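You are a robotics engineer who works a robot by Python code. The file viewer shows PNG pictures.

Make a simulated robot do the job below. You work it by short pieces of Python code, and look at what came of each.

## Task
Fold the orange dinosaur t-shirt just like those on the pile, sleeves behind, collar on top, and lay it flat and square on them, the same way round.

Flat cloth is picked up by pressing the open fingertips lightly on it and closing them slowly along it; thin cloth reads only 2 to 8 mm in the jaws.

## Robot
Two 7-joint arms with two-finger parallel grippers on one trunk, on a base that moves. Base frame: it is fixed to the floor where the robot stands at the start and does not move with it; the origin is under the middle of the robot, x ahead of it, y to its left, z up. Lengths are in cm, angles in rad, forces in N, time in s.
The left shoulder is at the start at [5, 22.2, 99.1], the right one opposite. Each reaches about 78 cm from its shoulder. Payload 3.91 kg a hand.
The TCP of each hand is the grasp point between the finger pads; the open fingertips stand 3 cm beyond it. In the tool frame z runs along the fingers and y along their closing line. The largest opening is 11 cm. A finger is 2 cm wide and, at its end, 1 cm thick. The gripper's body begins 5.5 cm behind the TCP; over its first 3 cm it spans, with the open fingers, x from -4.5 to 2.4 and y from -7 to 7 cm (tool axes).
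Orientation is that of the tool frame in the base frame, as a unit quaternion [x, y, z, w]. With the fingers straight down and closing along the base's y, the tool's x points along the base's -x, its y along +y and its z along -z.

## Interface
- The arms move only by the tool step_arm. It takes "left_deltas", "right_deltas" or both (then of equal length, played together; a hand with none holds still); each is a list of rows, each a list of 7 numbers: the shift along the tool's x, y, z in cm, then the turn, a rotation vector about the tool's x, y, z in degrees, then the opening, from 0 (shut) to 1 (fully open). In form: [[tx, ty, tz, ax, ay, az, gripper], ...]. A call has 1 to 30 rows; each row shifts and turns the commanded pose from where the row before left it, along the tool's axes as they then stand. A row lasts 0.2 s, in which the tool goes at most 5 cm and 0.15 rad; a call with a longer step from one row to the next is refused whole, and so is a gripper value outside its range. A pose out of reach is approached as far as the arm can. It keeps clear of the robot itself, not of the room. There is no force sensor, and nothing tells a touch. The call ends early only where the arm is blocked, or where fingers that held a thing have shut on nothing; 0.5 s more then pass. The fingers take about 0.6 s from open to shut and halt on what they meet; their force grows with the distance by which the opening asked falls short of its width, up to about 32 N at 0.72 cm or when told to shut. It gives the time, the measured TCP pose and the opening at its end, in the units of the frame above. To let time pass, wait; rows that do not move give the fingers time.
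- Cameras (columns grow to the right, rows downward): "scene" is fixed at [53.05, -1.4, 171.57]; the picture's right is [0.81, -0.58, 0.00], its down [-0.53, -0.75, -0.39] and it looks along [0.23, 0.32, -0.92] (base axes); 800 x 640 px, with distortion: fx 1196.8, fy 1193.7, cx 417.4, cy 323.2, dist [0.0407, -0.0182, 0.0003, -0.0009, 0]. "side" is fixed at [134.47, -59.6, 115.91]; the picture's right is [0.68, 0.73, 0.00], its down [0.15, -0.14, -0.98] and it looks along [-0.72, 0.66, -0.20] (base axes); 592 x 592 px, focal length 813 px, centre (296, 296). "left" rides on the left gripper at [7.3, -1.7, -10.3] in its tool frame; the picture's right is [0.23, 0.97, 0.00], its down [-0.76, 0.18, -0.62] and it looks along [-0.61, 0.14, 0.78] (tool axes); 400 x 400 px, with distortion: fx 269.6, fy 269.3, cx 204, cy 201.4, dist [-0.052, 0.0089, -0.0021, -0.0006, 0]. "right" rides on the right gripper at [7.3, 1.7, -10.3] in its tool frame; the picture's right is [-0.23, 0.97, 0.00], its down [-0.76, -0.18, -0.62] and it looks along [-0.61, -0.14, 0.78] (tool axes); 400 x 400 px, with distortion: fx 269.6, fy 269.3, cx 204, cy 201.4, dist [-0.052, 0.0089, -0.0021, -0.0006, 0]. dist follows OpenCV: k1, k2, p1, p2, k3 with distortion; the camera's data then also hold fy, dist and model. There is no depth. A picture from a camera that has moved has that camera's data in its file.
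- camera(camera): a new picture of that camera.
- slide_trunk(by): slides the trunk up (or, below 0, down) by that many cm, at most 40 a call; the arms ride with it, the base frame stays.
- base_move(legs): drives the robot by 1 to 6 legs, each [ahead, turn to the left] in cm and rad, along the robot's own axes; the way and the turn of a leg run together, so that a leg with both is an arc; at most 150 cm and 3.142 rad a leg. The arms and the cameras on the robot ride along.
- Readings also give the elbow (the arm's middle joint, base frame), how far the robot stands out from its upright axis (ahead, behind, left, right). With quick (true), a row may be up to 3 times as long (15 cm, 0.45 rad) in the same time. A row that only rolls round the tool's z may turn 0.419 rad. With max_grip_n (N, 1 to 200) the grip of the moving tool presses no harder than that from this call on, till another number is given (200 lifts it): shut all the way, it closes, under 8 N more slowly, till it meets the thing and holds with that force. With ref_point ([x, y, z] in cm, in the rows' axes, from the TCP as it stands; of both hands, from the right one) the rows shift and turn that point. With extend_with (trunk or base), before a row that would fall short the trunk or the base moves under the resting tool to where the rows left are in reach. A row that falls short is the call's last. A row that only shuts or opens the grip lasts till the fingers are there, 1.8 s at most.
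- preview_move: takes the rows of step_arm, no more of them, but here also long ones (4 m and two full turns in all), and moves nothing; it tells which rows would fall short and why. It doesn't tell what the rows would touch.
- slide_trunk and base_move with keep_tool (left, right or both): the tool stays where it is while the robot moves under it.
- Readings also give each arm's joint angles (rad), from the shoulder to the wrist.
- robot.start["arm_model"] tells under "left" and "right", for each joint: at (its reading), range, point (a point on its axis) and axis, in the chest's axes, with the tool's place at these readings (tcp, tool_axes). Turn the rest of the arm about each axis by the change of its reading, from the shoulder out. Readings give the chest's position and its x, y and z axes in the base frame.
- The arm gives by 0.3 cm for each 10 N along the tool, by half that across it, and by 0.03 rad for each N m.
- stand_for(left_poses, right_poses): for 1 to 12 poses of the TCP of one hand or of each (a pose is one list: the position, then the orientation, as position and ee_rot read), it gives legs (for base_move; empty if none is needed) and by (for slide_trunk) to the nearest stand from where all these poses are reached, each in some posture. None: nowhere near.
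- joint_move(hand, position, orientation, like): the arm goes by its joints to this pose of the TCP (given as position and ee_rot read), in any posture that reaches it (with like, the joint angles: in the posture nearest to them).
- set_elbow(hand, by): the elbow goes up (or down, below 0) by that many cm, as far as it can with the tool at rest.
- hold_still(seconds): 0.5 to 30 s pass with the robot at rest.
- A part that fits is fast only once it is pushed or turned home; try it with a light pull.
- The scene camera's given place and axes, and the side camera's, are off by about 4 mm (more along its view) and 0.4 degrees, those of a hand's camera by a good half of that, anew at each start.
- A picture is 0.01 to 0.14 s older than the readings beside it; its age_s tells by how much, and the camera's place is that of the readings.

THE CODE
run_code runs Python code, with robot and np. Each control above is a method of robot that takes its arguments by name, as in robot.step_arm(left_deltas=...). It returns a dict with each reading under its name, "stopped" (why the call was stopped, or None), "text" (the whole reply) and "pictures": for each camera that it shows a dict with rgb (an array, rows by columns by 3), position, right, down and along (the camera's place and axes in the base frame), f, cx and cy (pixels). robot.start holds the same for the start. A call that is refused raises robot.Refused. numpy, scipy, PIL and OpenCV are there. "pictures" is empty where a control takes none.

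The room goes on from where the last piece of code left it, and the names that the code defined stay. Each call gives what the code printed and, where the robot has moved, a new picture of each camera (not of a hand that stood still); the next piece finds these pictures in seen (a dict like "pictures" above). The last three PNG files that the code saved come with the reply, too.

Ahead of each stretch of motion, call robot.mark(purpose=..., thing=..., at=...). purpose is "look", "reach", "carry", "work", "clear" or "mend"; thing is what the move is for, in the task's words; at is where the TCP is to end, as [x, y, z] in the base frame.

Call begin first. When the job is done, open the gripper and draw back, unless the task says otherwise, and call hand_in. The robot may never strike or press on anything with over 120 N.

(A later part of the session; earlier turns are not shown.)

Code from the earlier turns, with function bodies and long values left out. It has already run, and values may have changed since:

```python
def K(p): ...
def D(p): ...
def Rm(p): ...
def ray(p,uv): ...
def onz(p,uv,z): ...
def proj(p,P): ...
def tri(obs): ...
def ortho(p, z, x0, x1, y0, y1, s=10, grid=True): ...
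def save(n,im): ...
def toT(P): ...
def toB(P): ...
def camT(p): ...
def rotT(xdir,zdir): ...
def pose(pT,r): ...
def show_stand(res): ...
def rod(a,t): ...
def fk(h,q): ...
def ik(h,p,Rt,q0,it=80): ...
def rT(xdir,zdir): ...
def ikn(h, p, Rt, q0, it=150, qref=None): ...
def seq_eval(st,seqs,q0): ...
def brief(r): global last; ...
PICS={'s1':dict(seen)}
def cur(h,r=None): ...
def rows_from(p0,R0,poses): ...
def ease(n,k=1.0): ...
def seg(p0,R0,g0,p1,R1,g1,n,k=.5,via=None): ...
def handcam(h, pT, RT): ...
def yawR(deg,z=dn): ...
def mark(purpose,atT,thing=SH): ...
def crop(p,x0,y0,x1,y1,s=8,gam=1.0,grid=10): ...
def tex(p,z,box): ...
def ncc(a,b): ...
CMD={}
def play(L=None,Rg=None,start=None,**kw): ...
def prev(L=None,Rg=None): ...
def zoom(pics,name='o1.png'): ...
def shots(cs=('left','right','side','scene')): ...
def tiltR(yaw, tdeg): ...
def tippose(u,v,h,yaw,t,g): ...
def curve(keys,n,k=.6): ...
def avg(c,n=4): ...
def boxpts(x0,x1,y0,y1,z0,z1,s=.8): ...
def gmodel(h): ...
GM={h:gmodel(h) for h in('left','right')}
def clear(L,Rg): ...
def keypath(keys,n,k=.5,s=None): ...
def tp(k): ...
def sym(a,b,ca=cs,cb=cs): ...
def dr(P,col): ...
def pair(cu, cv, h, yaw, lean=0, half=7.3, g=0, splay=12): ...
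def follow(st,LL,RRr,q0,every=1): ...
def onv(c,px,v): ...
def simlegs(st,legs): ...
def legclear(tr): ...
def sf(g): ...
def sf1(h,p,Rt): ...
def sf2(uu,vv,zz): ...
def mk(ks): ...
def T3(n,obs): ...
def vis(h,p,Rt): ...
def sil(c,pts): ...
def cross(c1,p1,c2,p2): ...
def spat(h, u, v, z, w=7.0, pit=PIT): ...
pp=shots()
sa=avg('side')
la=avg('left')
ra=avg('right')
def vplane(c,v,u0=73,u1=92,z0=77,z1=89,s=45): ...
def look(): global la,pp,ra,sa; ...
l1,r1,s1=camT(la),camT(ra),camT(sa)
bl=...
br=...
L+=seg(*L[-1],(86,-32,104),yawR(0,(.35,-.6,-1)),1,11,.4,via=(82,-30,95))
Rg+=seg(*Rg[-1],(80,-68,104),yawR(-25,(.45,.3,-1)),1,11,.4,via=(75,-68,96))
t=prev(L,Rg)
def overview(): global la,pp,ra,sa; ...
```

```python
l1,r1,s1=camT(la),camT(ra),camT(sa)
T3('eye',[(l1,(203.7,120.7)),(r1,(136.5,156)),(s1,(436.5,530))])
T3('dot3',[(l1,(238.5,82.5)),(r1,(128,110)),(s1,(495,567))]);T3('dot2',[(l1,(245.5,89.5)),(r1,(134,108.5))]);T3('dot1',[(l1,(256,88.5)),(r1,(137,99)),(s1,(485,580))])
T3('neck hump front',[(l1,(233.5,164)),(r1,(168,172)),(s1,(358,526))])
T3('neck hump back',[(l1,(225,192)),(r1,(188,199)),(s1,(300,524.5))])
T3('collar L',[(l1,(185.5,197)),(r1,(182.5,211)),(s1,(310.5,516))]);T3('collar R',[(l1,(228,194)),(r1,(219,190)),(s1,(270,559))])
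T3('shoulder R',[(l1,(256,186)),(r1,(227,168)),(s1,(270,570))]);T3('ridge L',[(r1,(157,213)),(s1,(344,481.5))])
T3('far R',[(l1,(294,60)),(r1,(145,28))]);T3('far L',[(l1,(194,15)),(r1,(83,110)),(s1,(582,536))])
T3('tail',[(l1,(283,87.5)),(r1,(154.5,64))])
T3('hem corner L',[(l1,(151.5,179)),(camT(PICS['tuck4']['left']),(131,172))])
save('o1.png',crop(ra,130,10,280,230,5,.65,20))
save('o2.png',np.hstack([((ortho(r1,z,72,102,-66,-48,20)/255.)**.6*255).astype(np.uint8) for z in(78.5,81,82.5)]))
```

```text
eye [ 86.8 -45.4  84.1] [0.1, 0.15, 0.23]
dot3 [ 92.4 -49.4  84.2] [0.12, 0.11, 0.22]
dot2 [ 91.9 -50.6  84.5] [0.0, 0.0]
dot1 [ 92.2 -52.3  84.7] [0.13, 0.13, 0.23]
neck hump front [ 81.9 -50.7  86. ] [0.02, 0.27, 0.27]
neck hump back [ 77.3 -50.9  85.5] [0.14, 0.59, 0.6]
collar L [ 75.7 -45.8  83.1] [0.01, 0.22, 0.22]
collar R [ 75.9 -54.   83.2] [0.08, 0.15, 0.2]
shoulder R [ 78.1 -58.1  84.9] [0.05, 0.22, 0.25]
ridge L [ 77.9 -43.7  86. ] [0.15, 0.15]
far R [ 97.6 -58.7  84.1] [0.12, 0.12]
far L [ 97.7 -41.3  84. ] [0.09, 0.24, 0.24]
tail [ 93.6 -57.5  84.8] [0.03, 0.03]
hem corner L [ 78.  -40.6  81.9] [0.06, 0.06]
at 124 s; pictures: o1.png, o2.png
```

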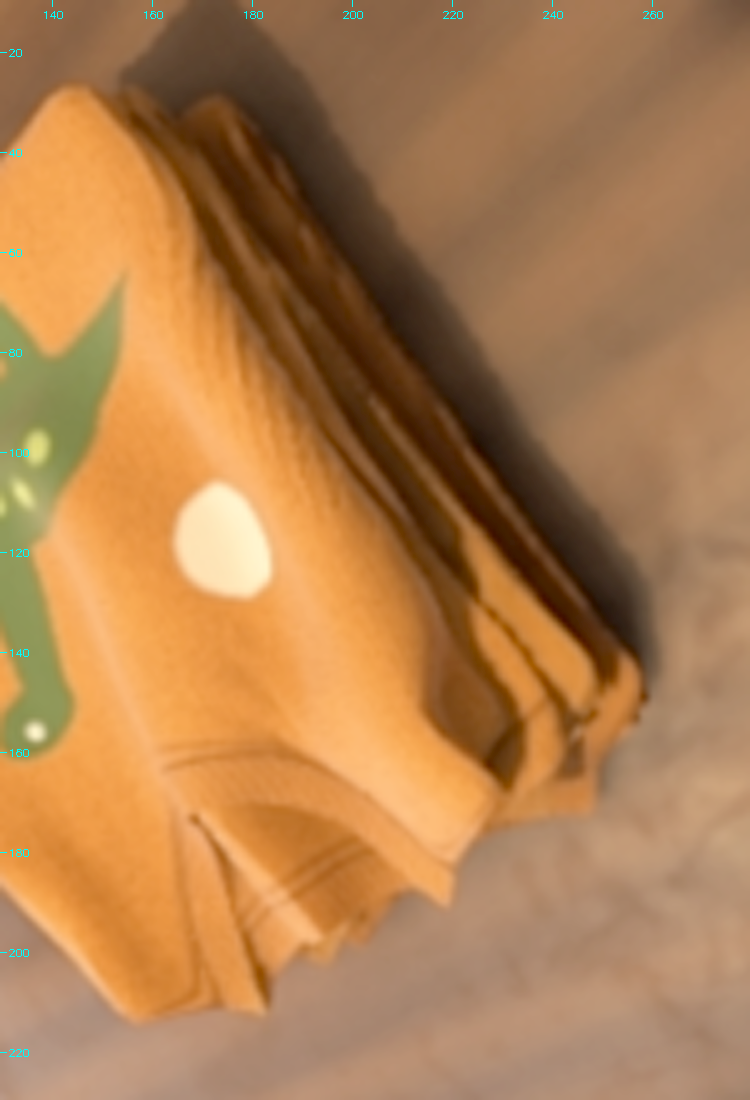

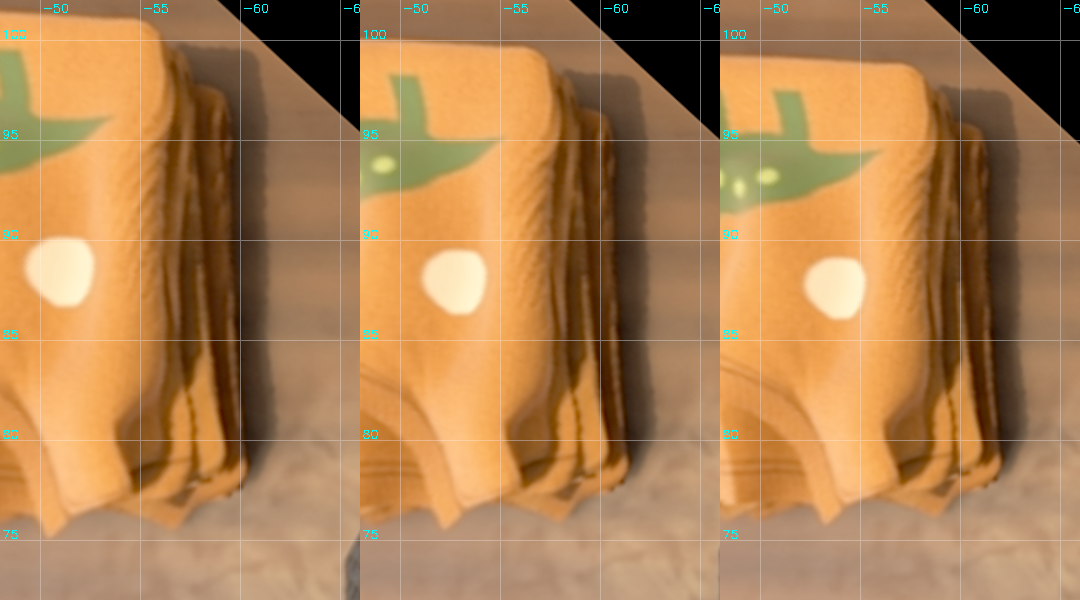

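```python
def tipP(u,v,z,yaw,zd,w): 
    Rt=yawR(yaw,zd);return (np.array([u,v,z])-3*Rt[:,2],Rt,w/11)
zl=(0,-.16,-1);zr=(.05,.13,-1)
a=tipP(82.3,-42.7,87.2,100,zl,4.5);b=tipP(83,-54.6,87.2,-90,zr,4.5)
L=seg(*CMD['left'],1,*a,15,.35,via=(83,-40,99));Rg=seg(*CMD['right'],1,*b,15,.35,via=(82,-57,99))
for s in ease(7,.6):
    L.append(tipP(82.3,-42.7-.6*s,87.2-3.95*s,100,zl,4.5));Rg.append(tipP(83,-54.6,87.2-3.5*s,-90,zr,4.5))
for q_,h in((L,'left'),(Rg,'right')):
    rw=np.array(rows_from(*CMD[h],q_));print(np.linalg.norm(rw[:,:3],axis=1).max(),np.linalg.norm(rw[:,3:6],axis=1).max())
print([np.round(L[-1][0]+L[-1][1]@[0,s*2.75,3],1) for s in(1,-1)],[np.round(Rg[-1][0]+Rg[-1][1]@[0,s*2.75,3],1) for s in(1,-1)])
GM0=GM;GM={h:g[(g[:,2]<-5.4)|(np.abs(g[:,1])<4)] for h,g in GM0.items()}
print(clear(L,Rg));t=prev(L,Rg)
```

```text
1.406523389638069 7.968451250483091
1.574296981498142 5.296638449463355
[array([ 85. , -42.8,  83.2]), array([ 79.6, -43.8,  83.3])] [array([ 80.3, -54.6,  83.6]), array([ 85.7, -54.6,  83.8])]
[23.4 20.9 18.3 15.7 13.2 11.   9.2  7.7  6.6  6.   5.7  5.7  5.9  5.5
  4.3  4.3  4.2  4.1  3.9  3.8  3.7  3.7]
preview: every row is in reach
at 124 s; pictures: scene, side
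```

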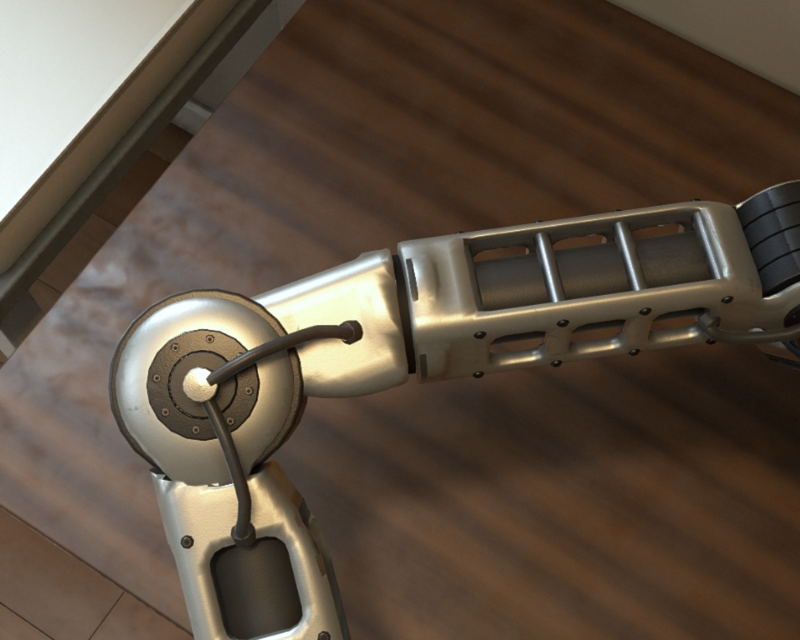

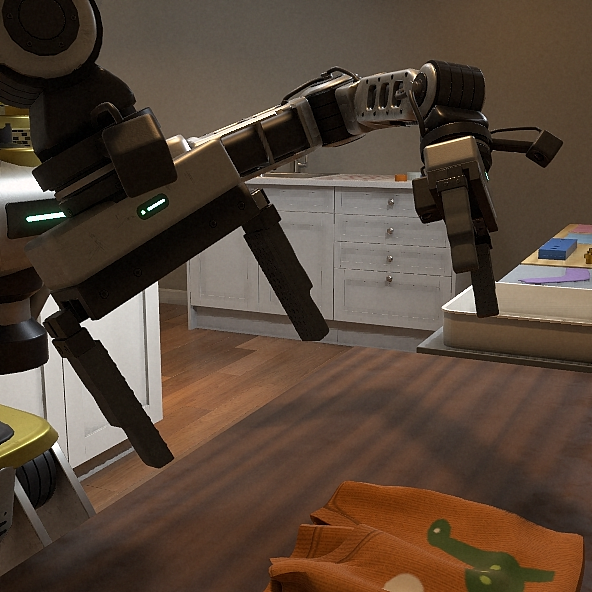

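```python
mark('mend',Rg[-1][0]);r=play(L,Rg,start='cmd');print('cmd',L[-1][0],Rg[-1][0])
def look2():
    global pp,sa,la,ra
    pp=shots();sa=avg('side',2);la=avg('left',3);ra=avg('right',3)
    save('o1.png',np.hstack([crop(la,0,0,400,250,2,.8,0),crop(ra,0,0,400,250,2,.8,0)]));save('o2.png',crop(sa,230,400,592,592,3,.6,20))
look2();PICS['sm0']=dict(pp,side=sa,left=la,right=ra)
```

```text
stopped None t 129.4
left T [ 82.25 -42.79  86.34] x [-0.17  0.97 -0.16] z [-0.   -0.16 -0.99] open 4.48 q [2.026, 0.187, -2.295, 1.606, -0.951, 0.85, 2.761] elb [ 69. -19. 120.]
right T [ 82.8  -54.98  86.66] x [ 0.01 -0.99 -0.13] z [ 0.05  0.13 -0.99] open 4.46 q [1.676, 0.597, -1.798, 1.752, -1.508, 1.255, 2.723] elb [ 69. -83. 110.]
base T [ 37.6 -45.4] 0.016 chest [51.77, -28.35, 108.25] out [51.0, 29.0, 33.0, 44.0]
cmd [ 82.3       -42.8260285  86.2123219] [ 82.85143417 -54.98627117  86.67131667]
at 130 s; pictures: scene, right, left, side, o1.png, o2.png
```

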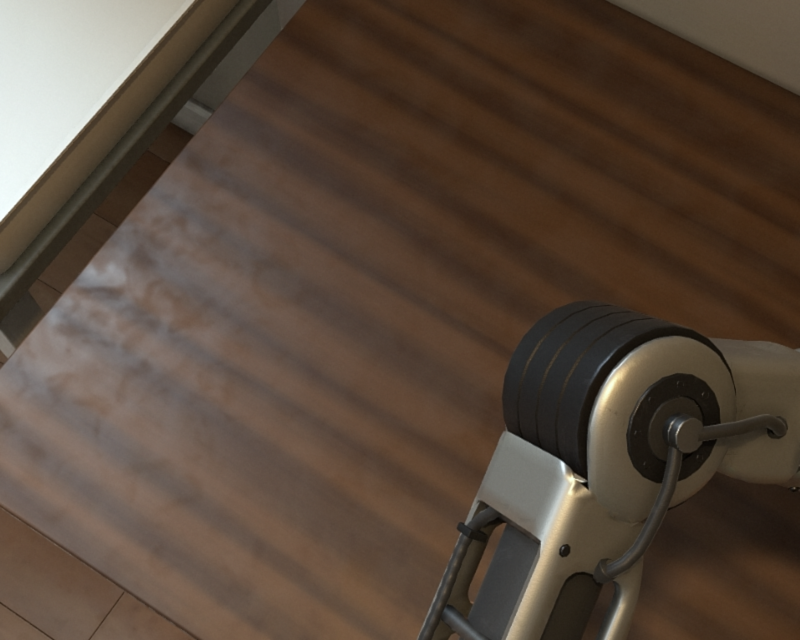

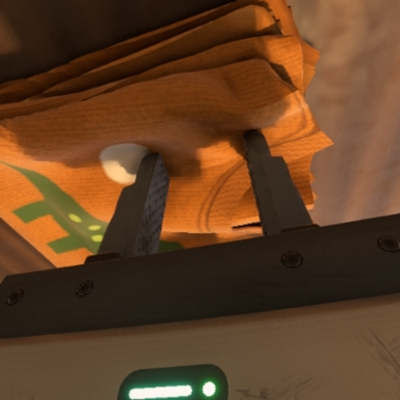

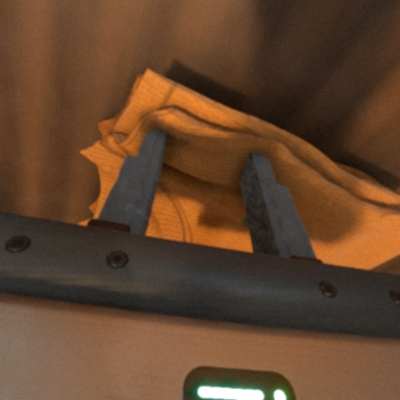

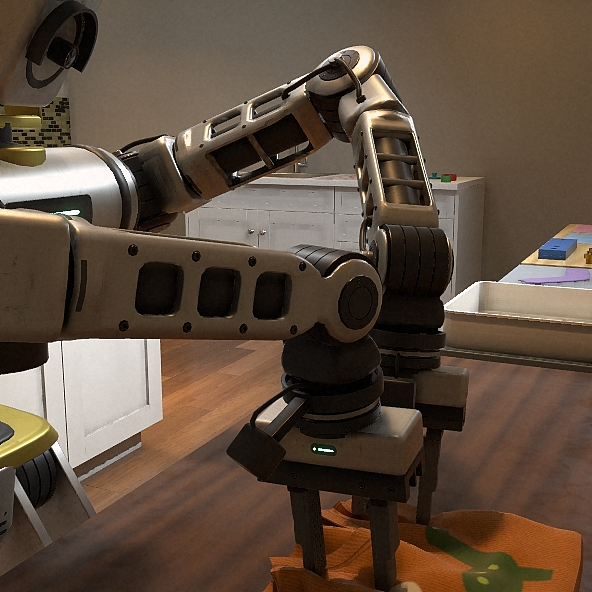

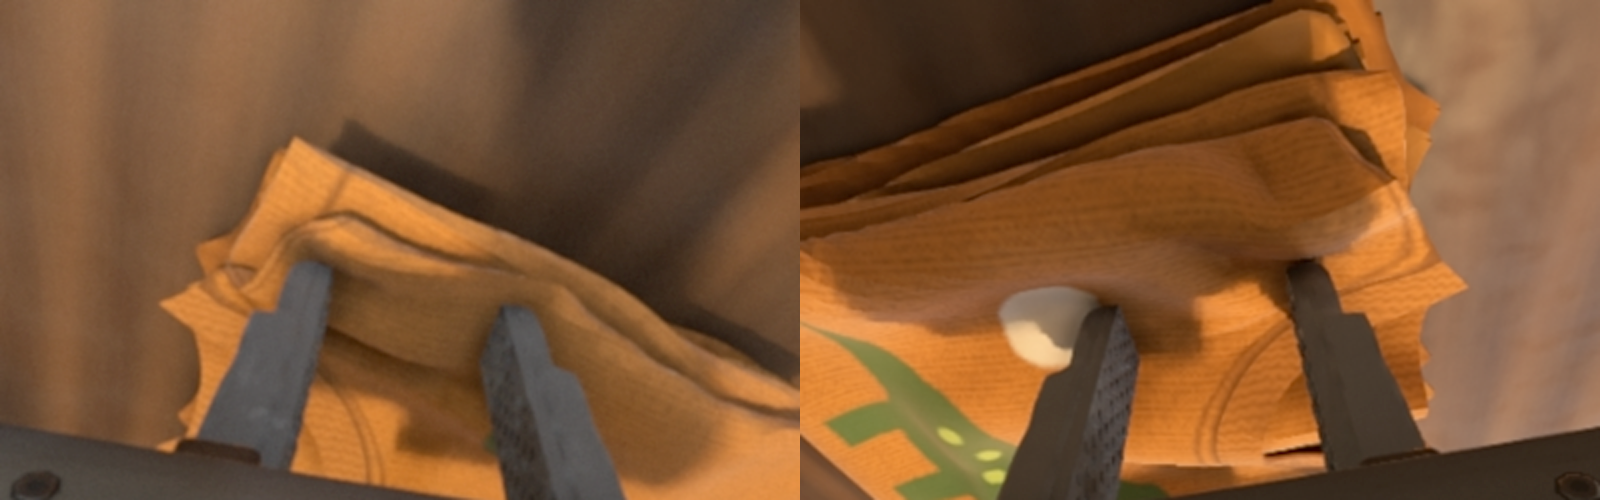

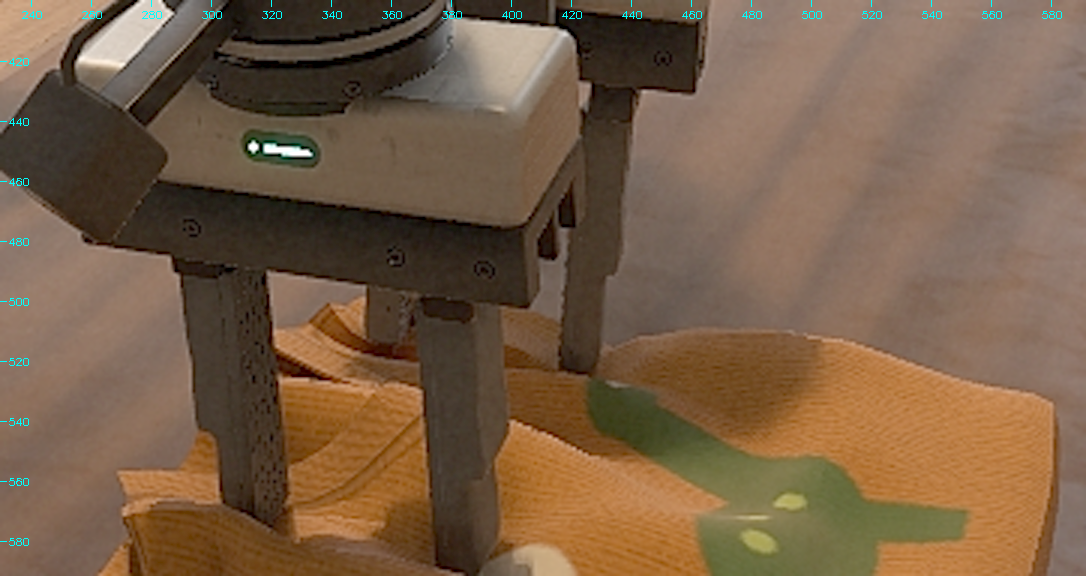

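```python
Rg=[tipP(83,-54.6-2.0*s,83.7,-90,zr,4.5) for s in ease(7,.6)]
mark('mend',Rg[-1][0]);r=play(None,Rg,start='cmd');print('cmd',Rg[-1][0])
look2();PICS['sm1']=dict(pp,side=sa,left=la,right=ra)
save('o3.png',np.hstack([((ortho(camT(PICS[k]['right']),z,72,98,-64,-46,18)/255.)**.6*255).astype(np.uint8) for k,z in(('sm0',81.2),('sm1',81.2),('sm0',83.5),('sm1',83.5))]))
```

```text
stopped None t 131.4
left T [ 82.25 -42.8   86.34] x [-0.17  0.97 -0.16] z [-0.   -0.16 -0.99] open 4.48 q [2.026, 0.187, -2.295, 1.606, -0.951, 0.85, 2.761] elb [ 69. -19. 120.]
right T [ 82.8  -56.97  86.7 ] x [ 0.01 -0.99 -0.13] z [ 0.05  0.13 -0.99] open 4.46 q [1.677, 0.656, -1.798, 1.773, -1.508, 1.26, 2.684] elb [ 68. -84. 110.]
base T [ 37.6 -45.4] 0.016 chest [51.77, -28.35, 108.24] out [51.0, 29.0, 33.0, 45.0]
cmd [ 82.85143417 -56.98627117  86.67131667]
at 132 s; pictures: scene, right, side, o1.png, o2.png, o3.png
```

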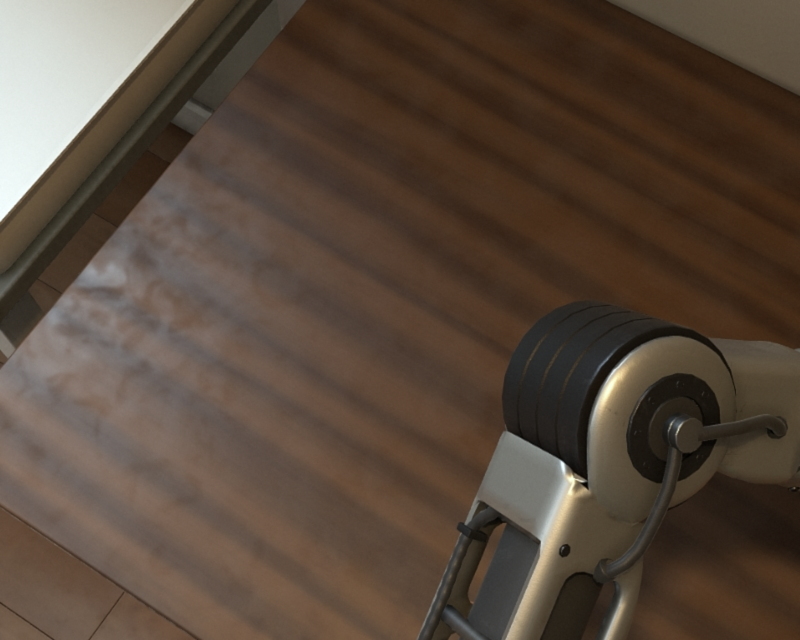

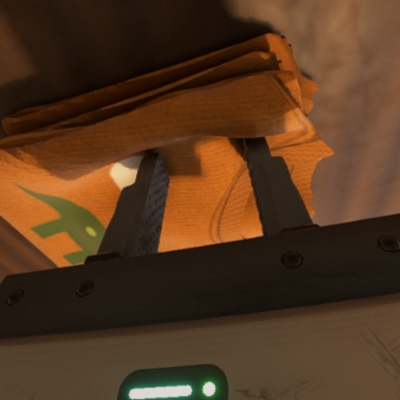

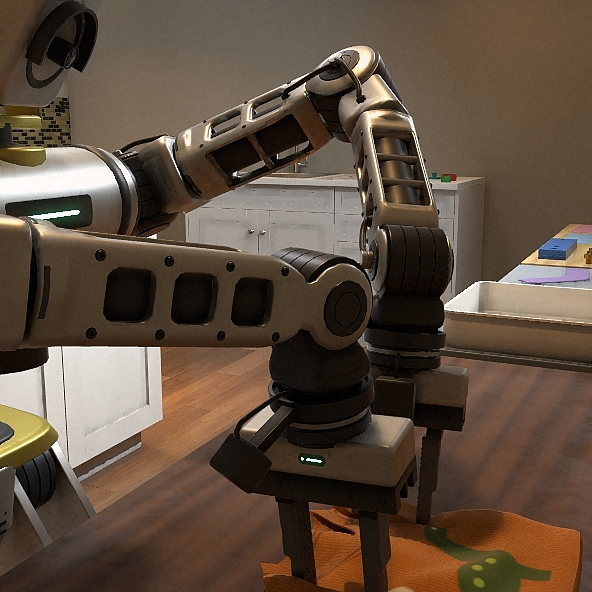

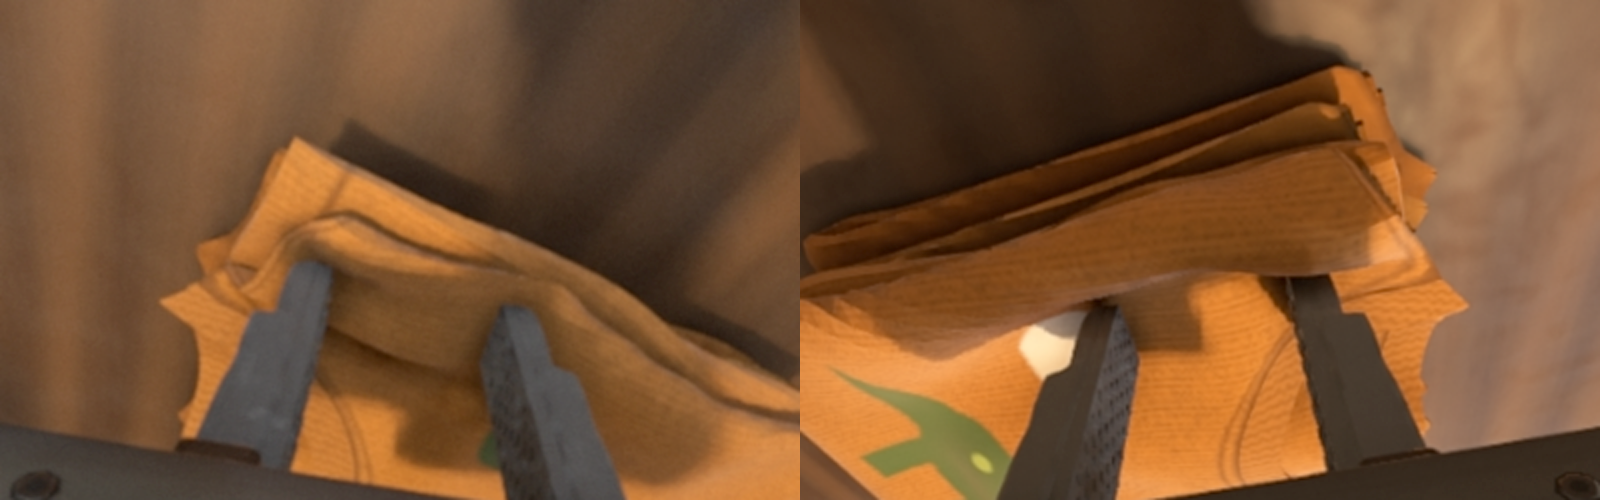

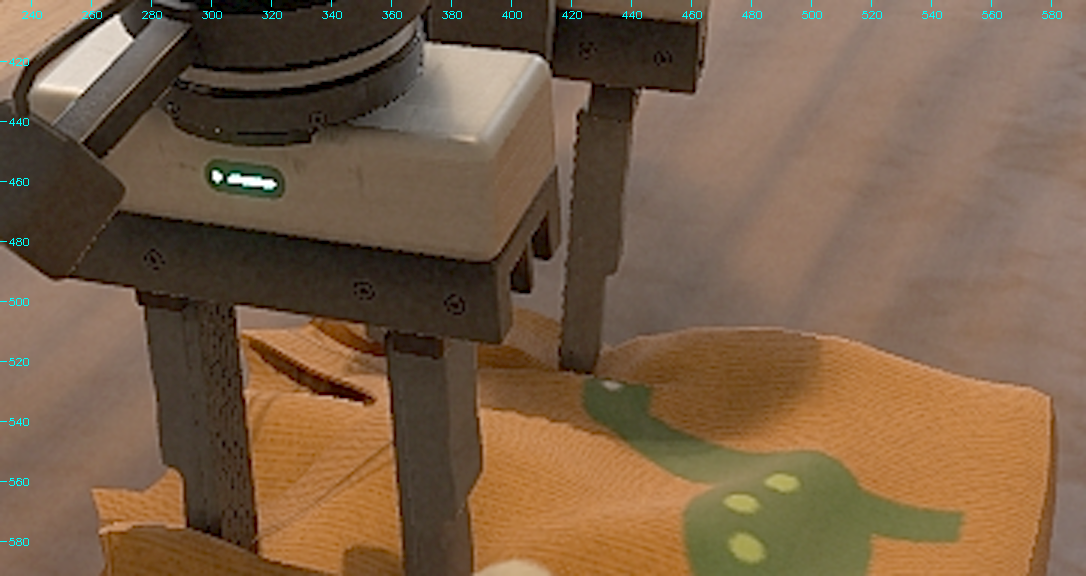

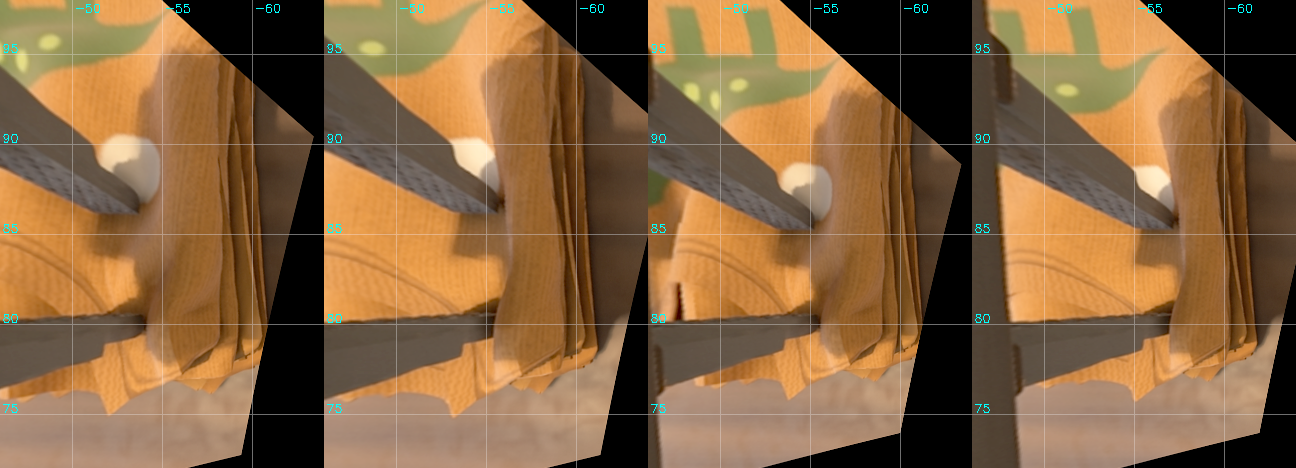

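```python
kr=keypath([(83,-56.6,83.7),(83,-56.55,85.2),(83,-57.2,86.7),(83,-58.0,86.3),(83,-58.4,84.8),(83,-58.5,83.35)],13,.5)
Rg=[tipP(*k,-90,(.02,.13,-1),4.5) for k in kr]
mark('mend',Rg[-1][0]);r=play(None,Rg,start='cmd');print('cmd',Rg[-1][0])
look2();PICS['sm2']=dict(pp,side=sa,left=la,right=ra)
save('o3.png',np.hstack([((ortho(camT(PICS[k]['right']),z,72,98,-64,-46,18)/255.)**.6*255).astype(np.uint8) for k,z in(('sm1',81.2),('sm2',81.2),('sm1',83.5),('sm2',83.5))]))
```

```text
stopped None t 135.0
left T [ 82.24 -42.79  86.34] x [-0.17  0.97 -0.16] z [-0.   -0.16 -0.99] open 4.48 q [2.026, 0.187, -2.295, 1.606, -0.951, 0.85, 2.761] elb [ 69. -19. 120.]
right T [ 82.91 -58.88  86.37] x [ 0.   -0.99 -0.13] z [ 0.02  0.13 -0.99] open 4.46 q [1.663, 0.702, -1.791, 1.761, -1.489, 1.279, 2.625] elb [ 67. -85. 110.]
base T [ 37.6 -45.4] 0.016 chest [51.76, -28.35, 108.24] out [51.0, 29.0, 33.0, 47.0]
cmd [ 82.94051236 -58.88666965  86.32438192]
at 135 s; pictures: scene, right, side, o1.png, o2.png, o3.png
```

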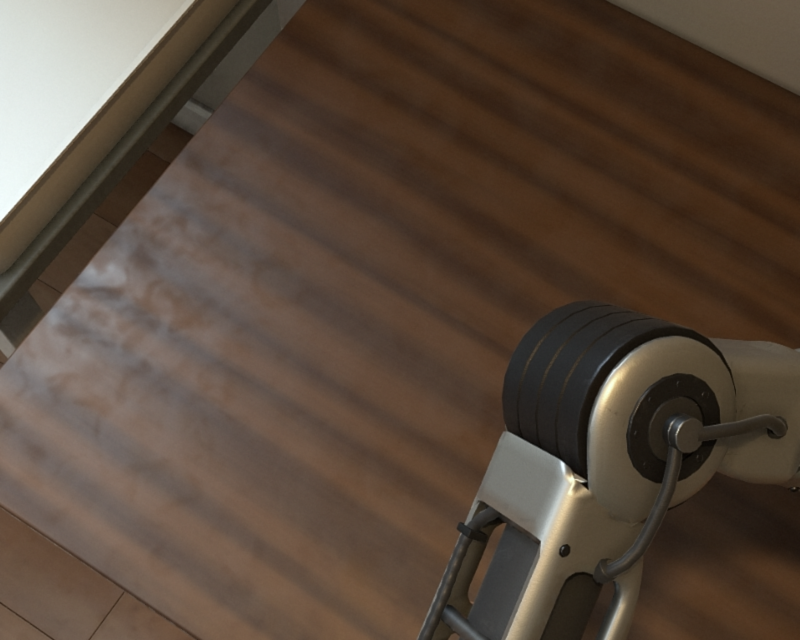

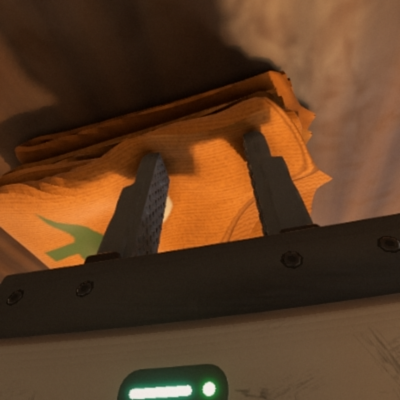

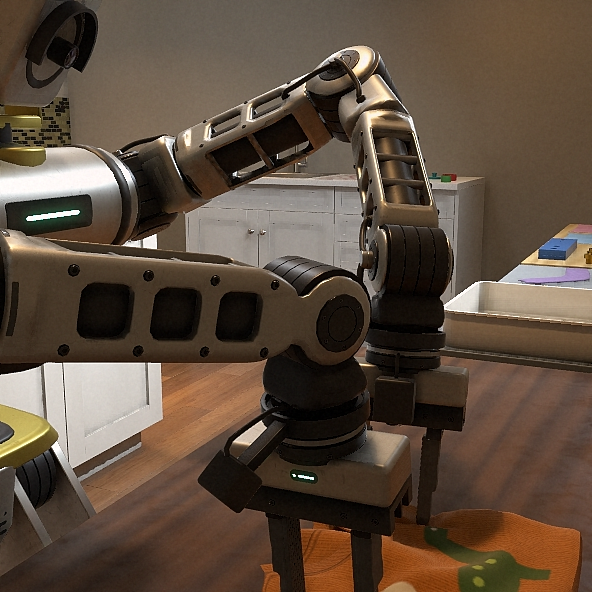

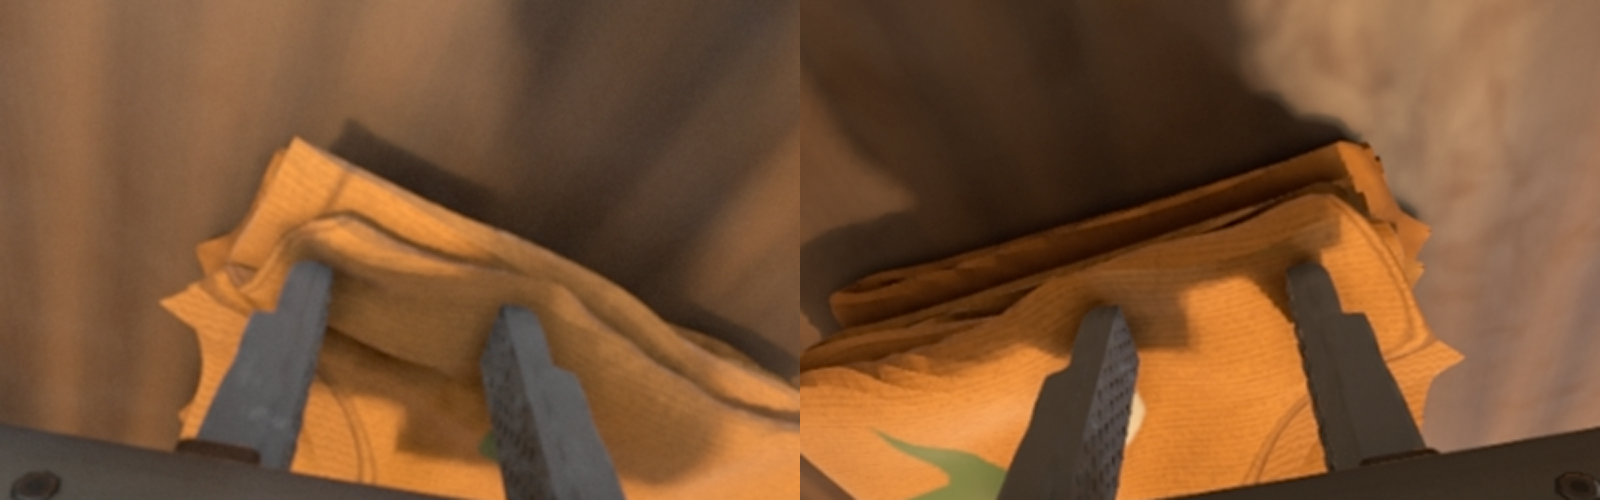

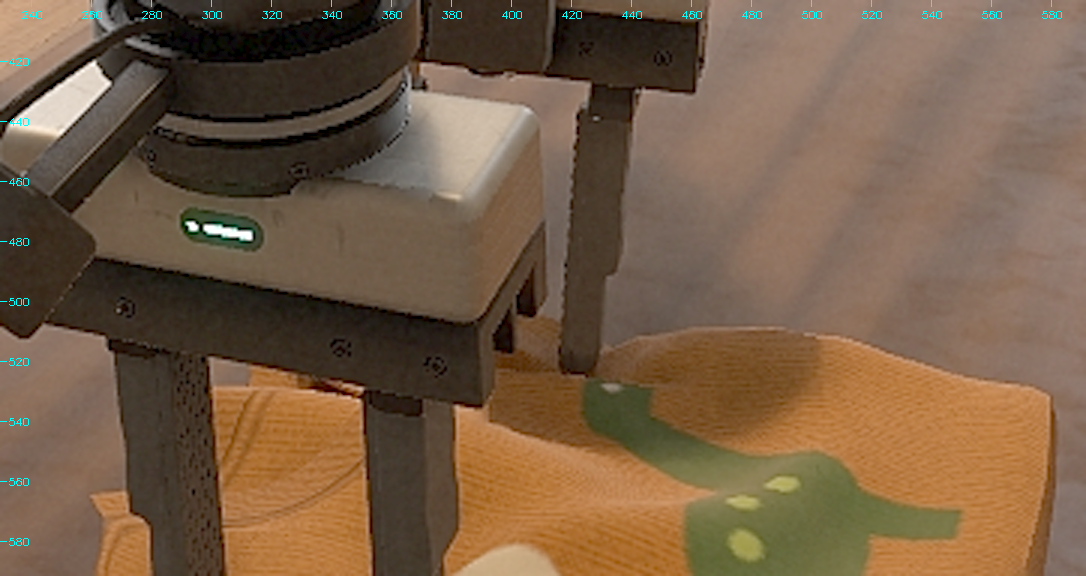

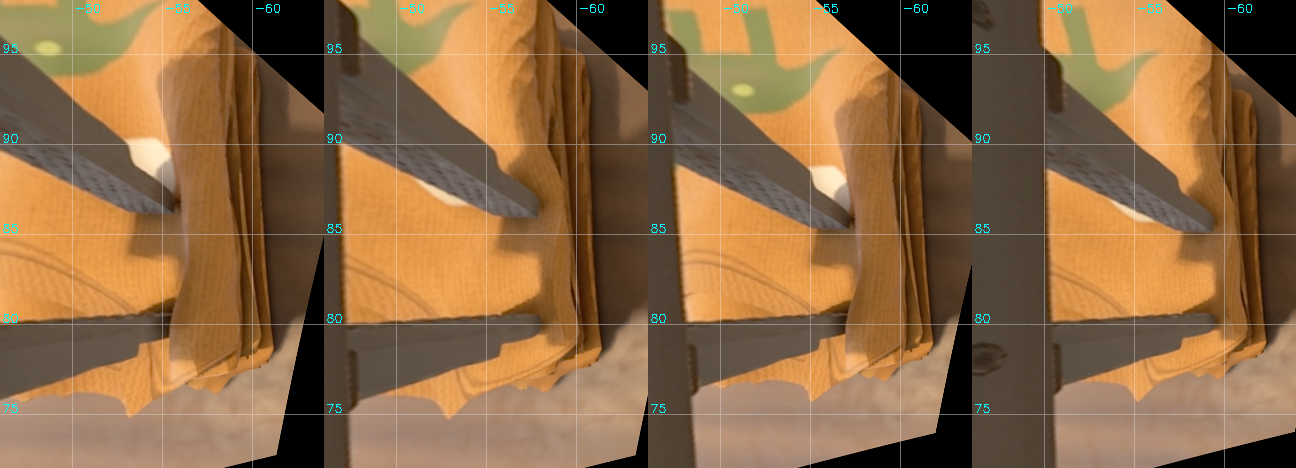

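```python
L=[(CMD['left'][0]+[0,0,d],CMD['left'][1],4.5/11) for d in(.4,1.2,2.4,4)]
Rg=[(CMD['right'][0]+[0,0,d],CMD['right'][1],4.5/11) for d in(.4,1.2,2.4,4)]
RLf=yawR(85,(.35,-.3,-1));RRf=yawR(-55,(.45,.3,-1))
print(vis('left',(77,-34,104),RLf),vis('right',(76,-68,105),RRf))
L+=seg(*L[-1],(77,-34,104),RLf,1,9,.3,via=(82,-41,99));Rg+=seg(*Rg[-1],(76,-68,105),RRf,1,9,.3,via=(82,-60,99))
t=prev(L,Rg)
if 'every row' in t:
    mark('clear',Rg[-1][0]);r=play(L,Rg,start='cmd');overview();PICS['end3']=dict(pp,side=sa,left=la,right=ra)
```

```text
1.0 1.0
preview: every row is in reach
stopped None t 138.1
left T [ 76.98 -33.99 103.94] x [ 0.17  0.96 -0.23] z [ 0.31 -0.27 -0.91] open 10.99 q [2.571, 0.7, -2.244, 2.117, -1.082, 0.906, 2.567] elb [ 56.  -5. 128.]
right T [ 76.02 -67.95 105.05] x [ 0.57 -0.82  0.01] z [ 0.4   0.26 -0.88] open 10.96 q [2.011, 1.271, -1.518, 2.224, -1.377, 1.41, 1.976] elb [ 53. -95. 113.]
base T [ 37.6 -45.4] 0.016 chest [51.81, -28.34, 108.19] out [47.0, 29.0, 47.0, 56.0]
at 138 s; pictures: scene, right, left, side, o1.png, o2.png, o3.png
```

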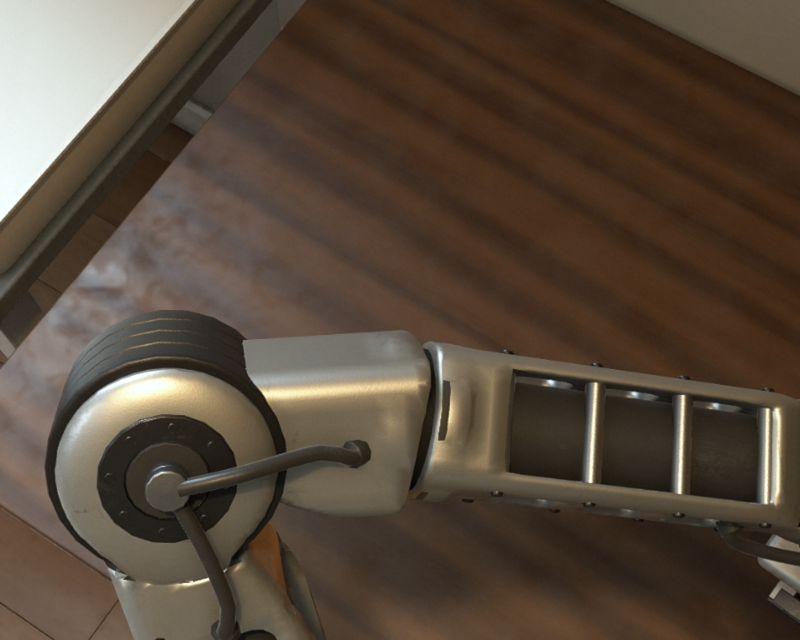

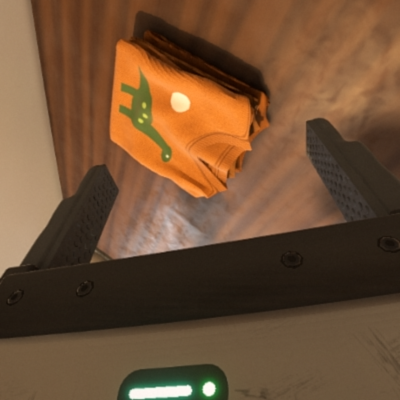

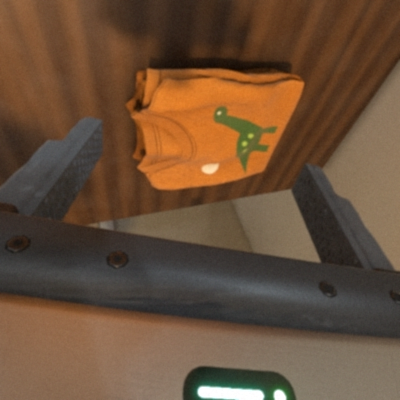

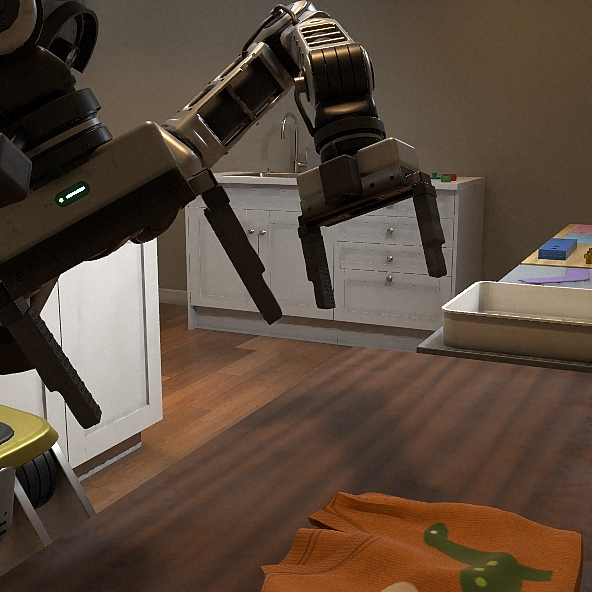

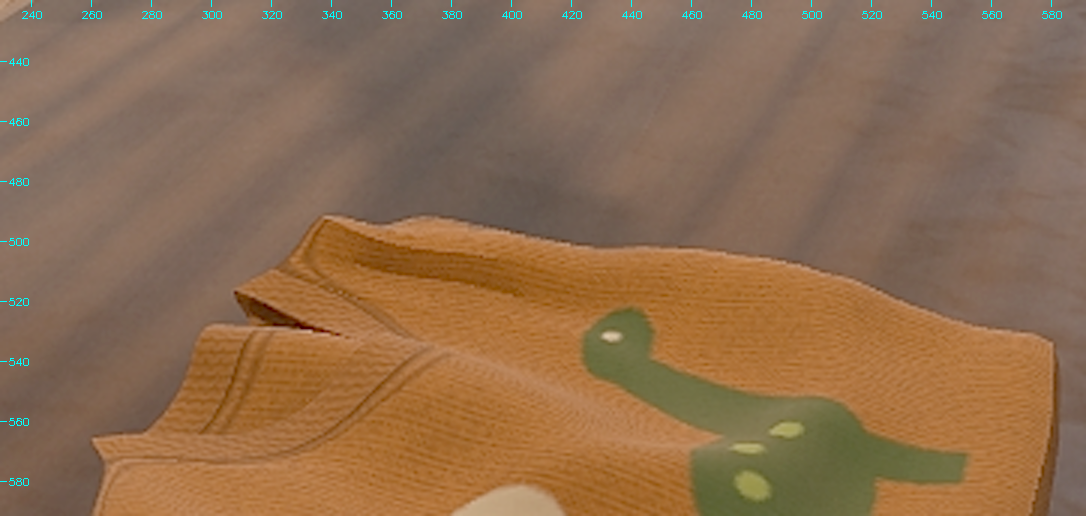

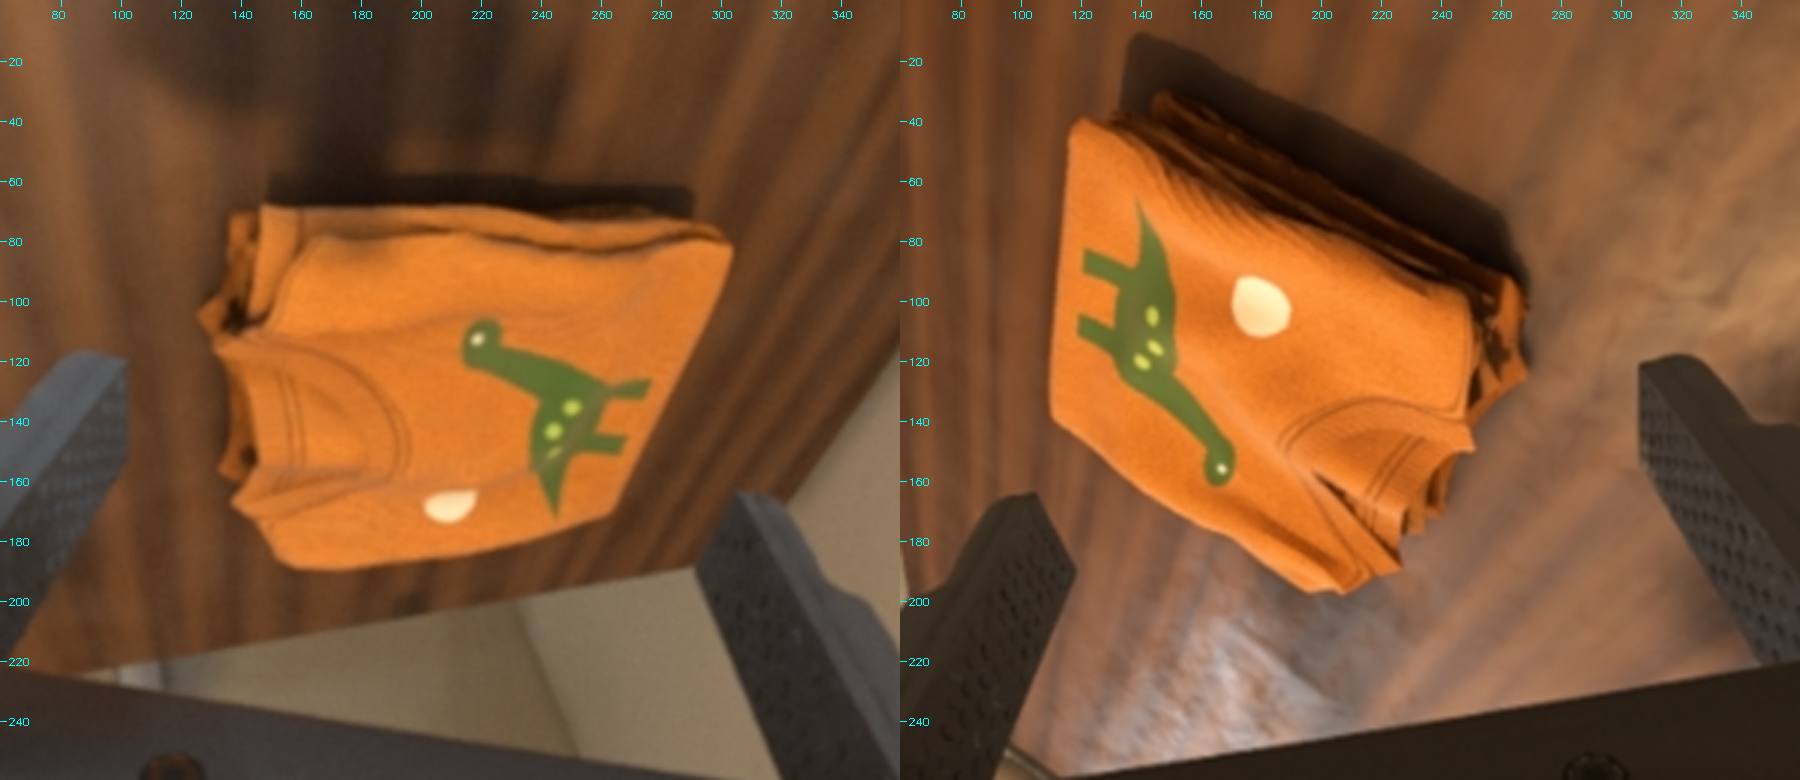

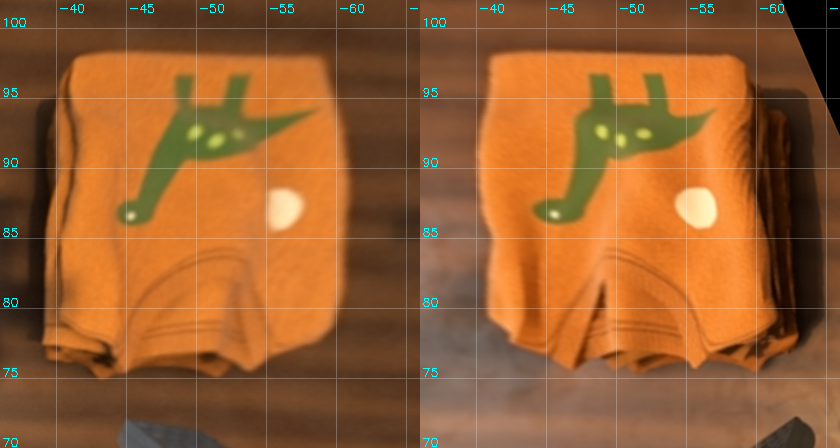

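```python
from PIL import Image
import numpy as np
for c in ['scene','side','left','right']:
    r=robot.camera(camera=c)
    p=r['pictures'][c]
    globals()['fin_'+c]=p
Image.fromarray(fin_scene['rgb']).save('fin_scene.png')
Image.fromarray(fin_side['rgb']).resize((1184,1184),Image.LANCZOS).save('fin_side.png')
Image.fromarray(np.hstack([fin_left['rgb'],fin_right['rgb']])).resize((1600,800),Image.LANCZOS).save('fin_hands.png')
print(r['text'][:1500])
print(PICS['end3'].keys() if hasattr(PICS['end3'],'keys') else type(PICS['end3']))
```

```text
taken
dict_keys(['left', 'right', 'side', 'scene'])
at 138 s; pictures: fin_scene.png, fin_side.png, fin_hands.png
```

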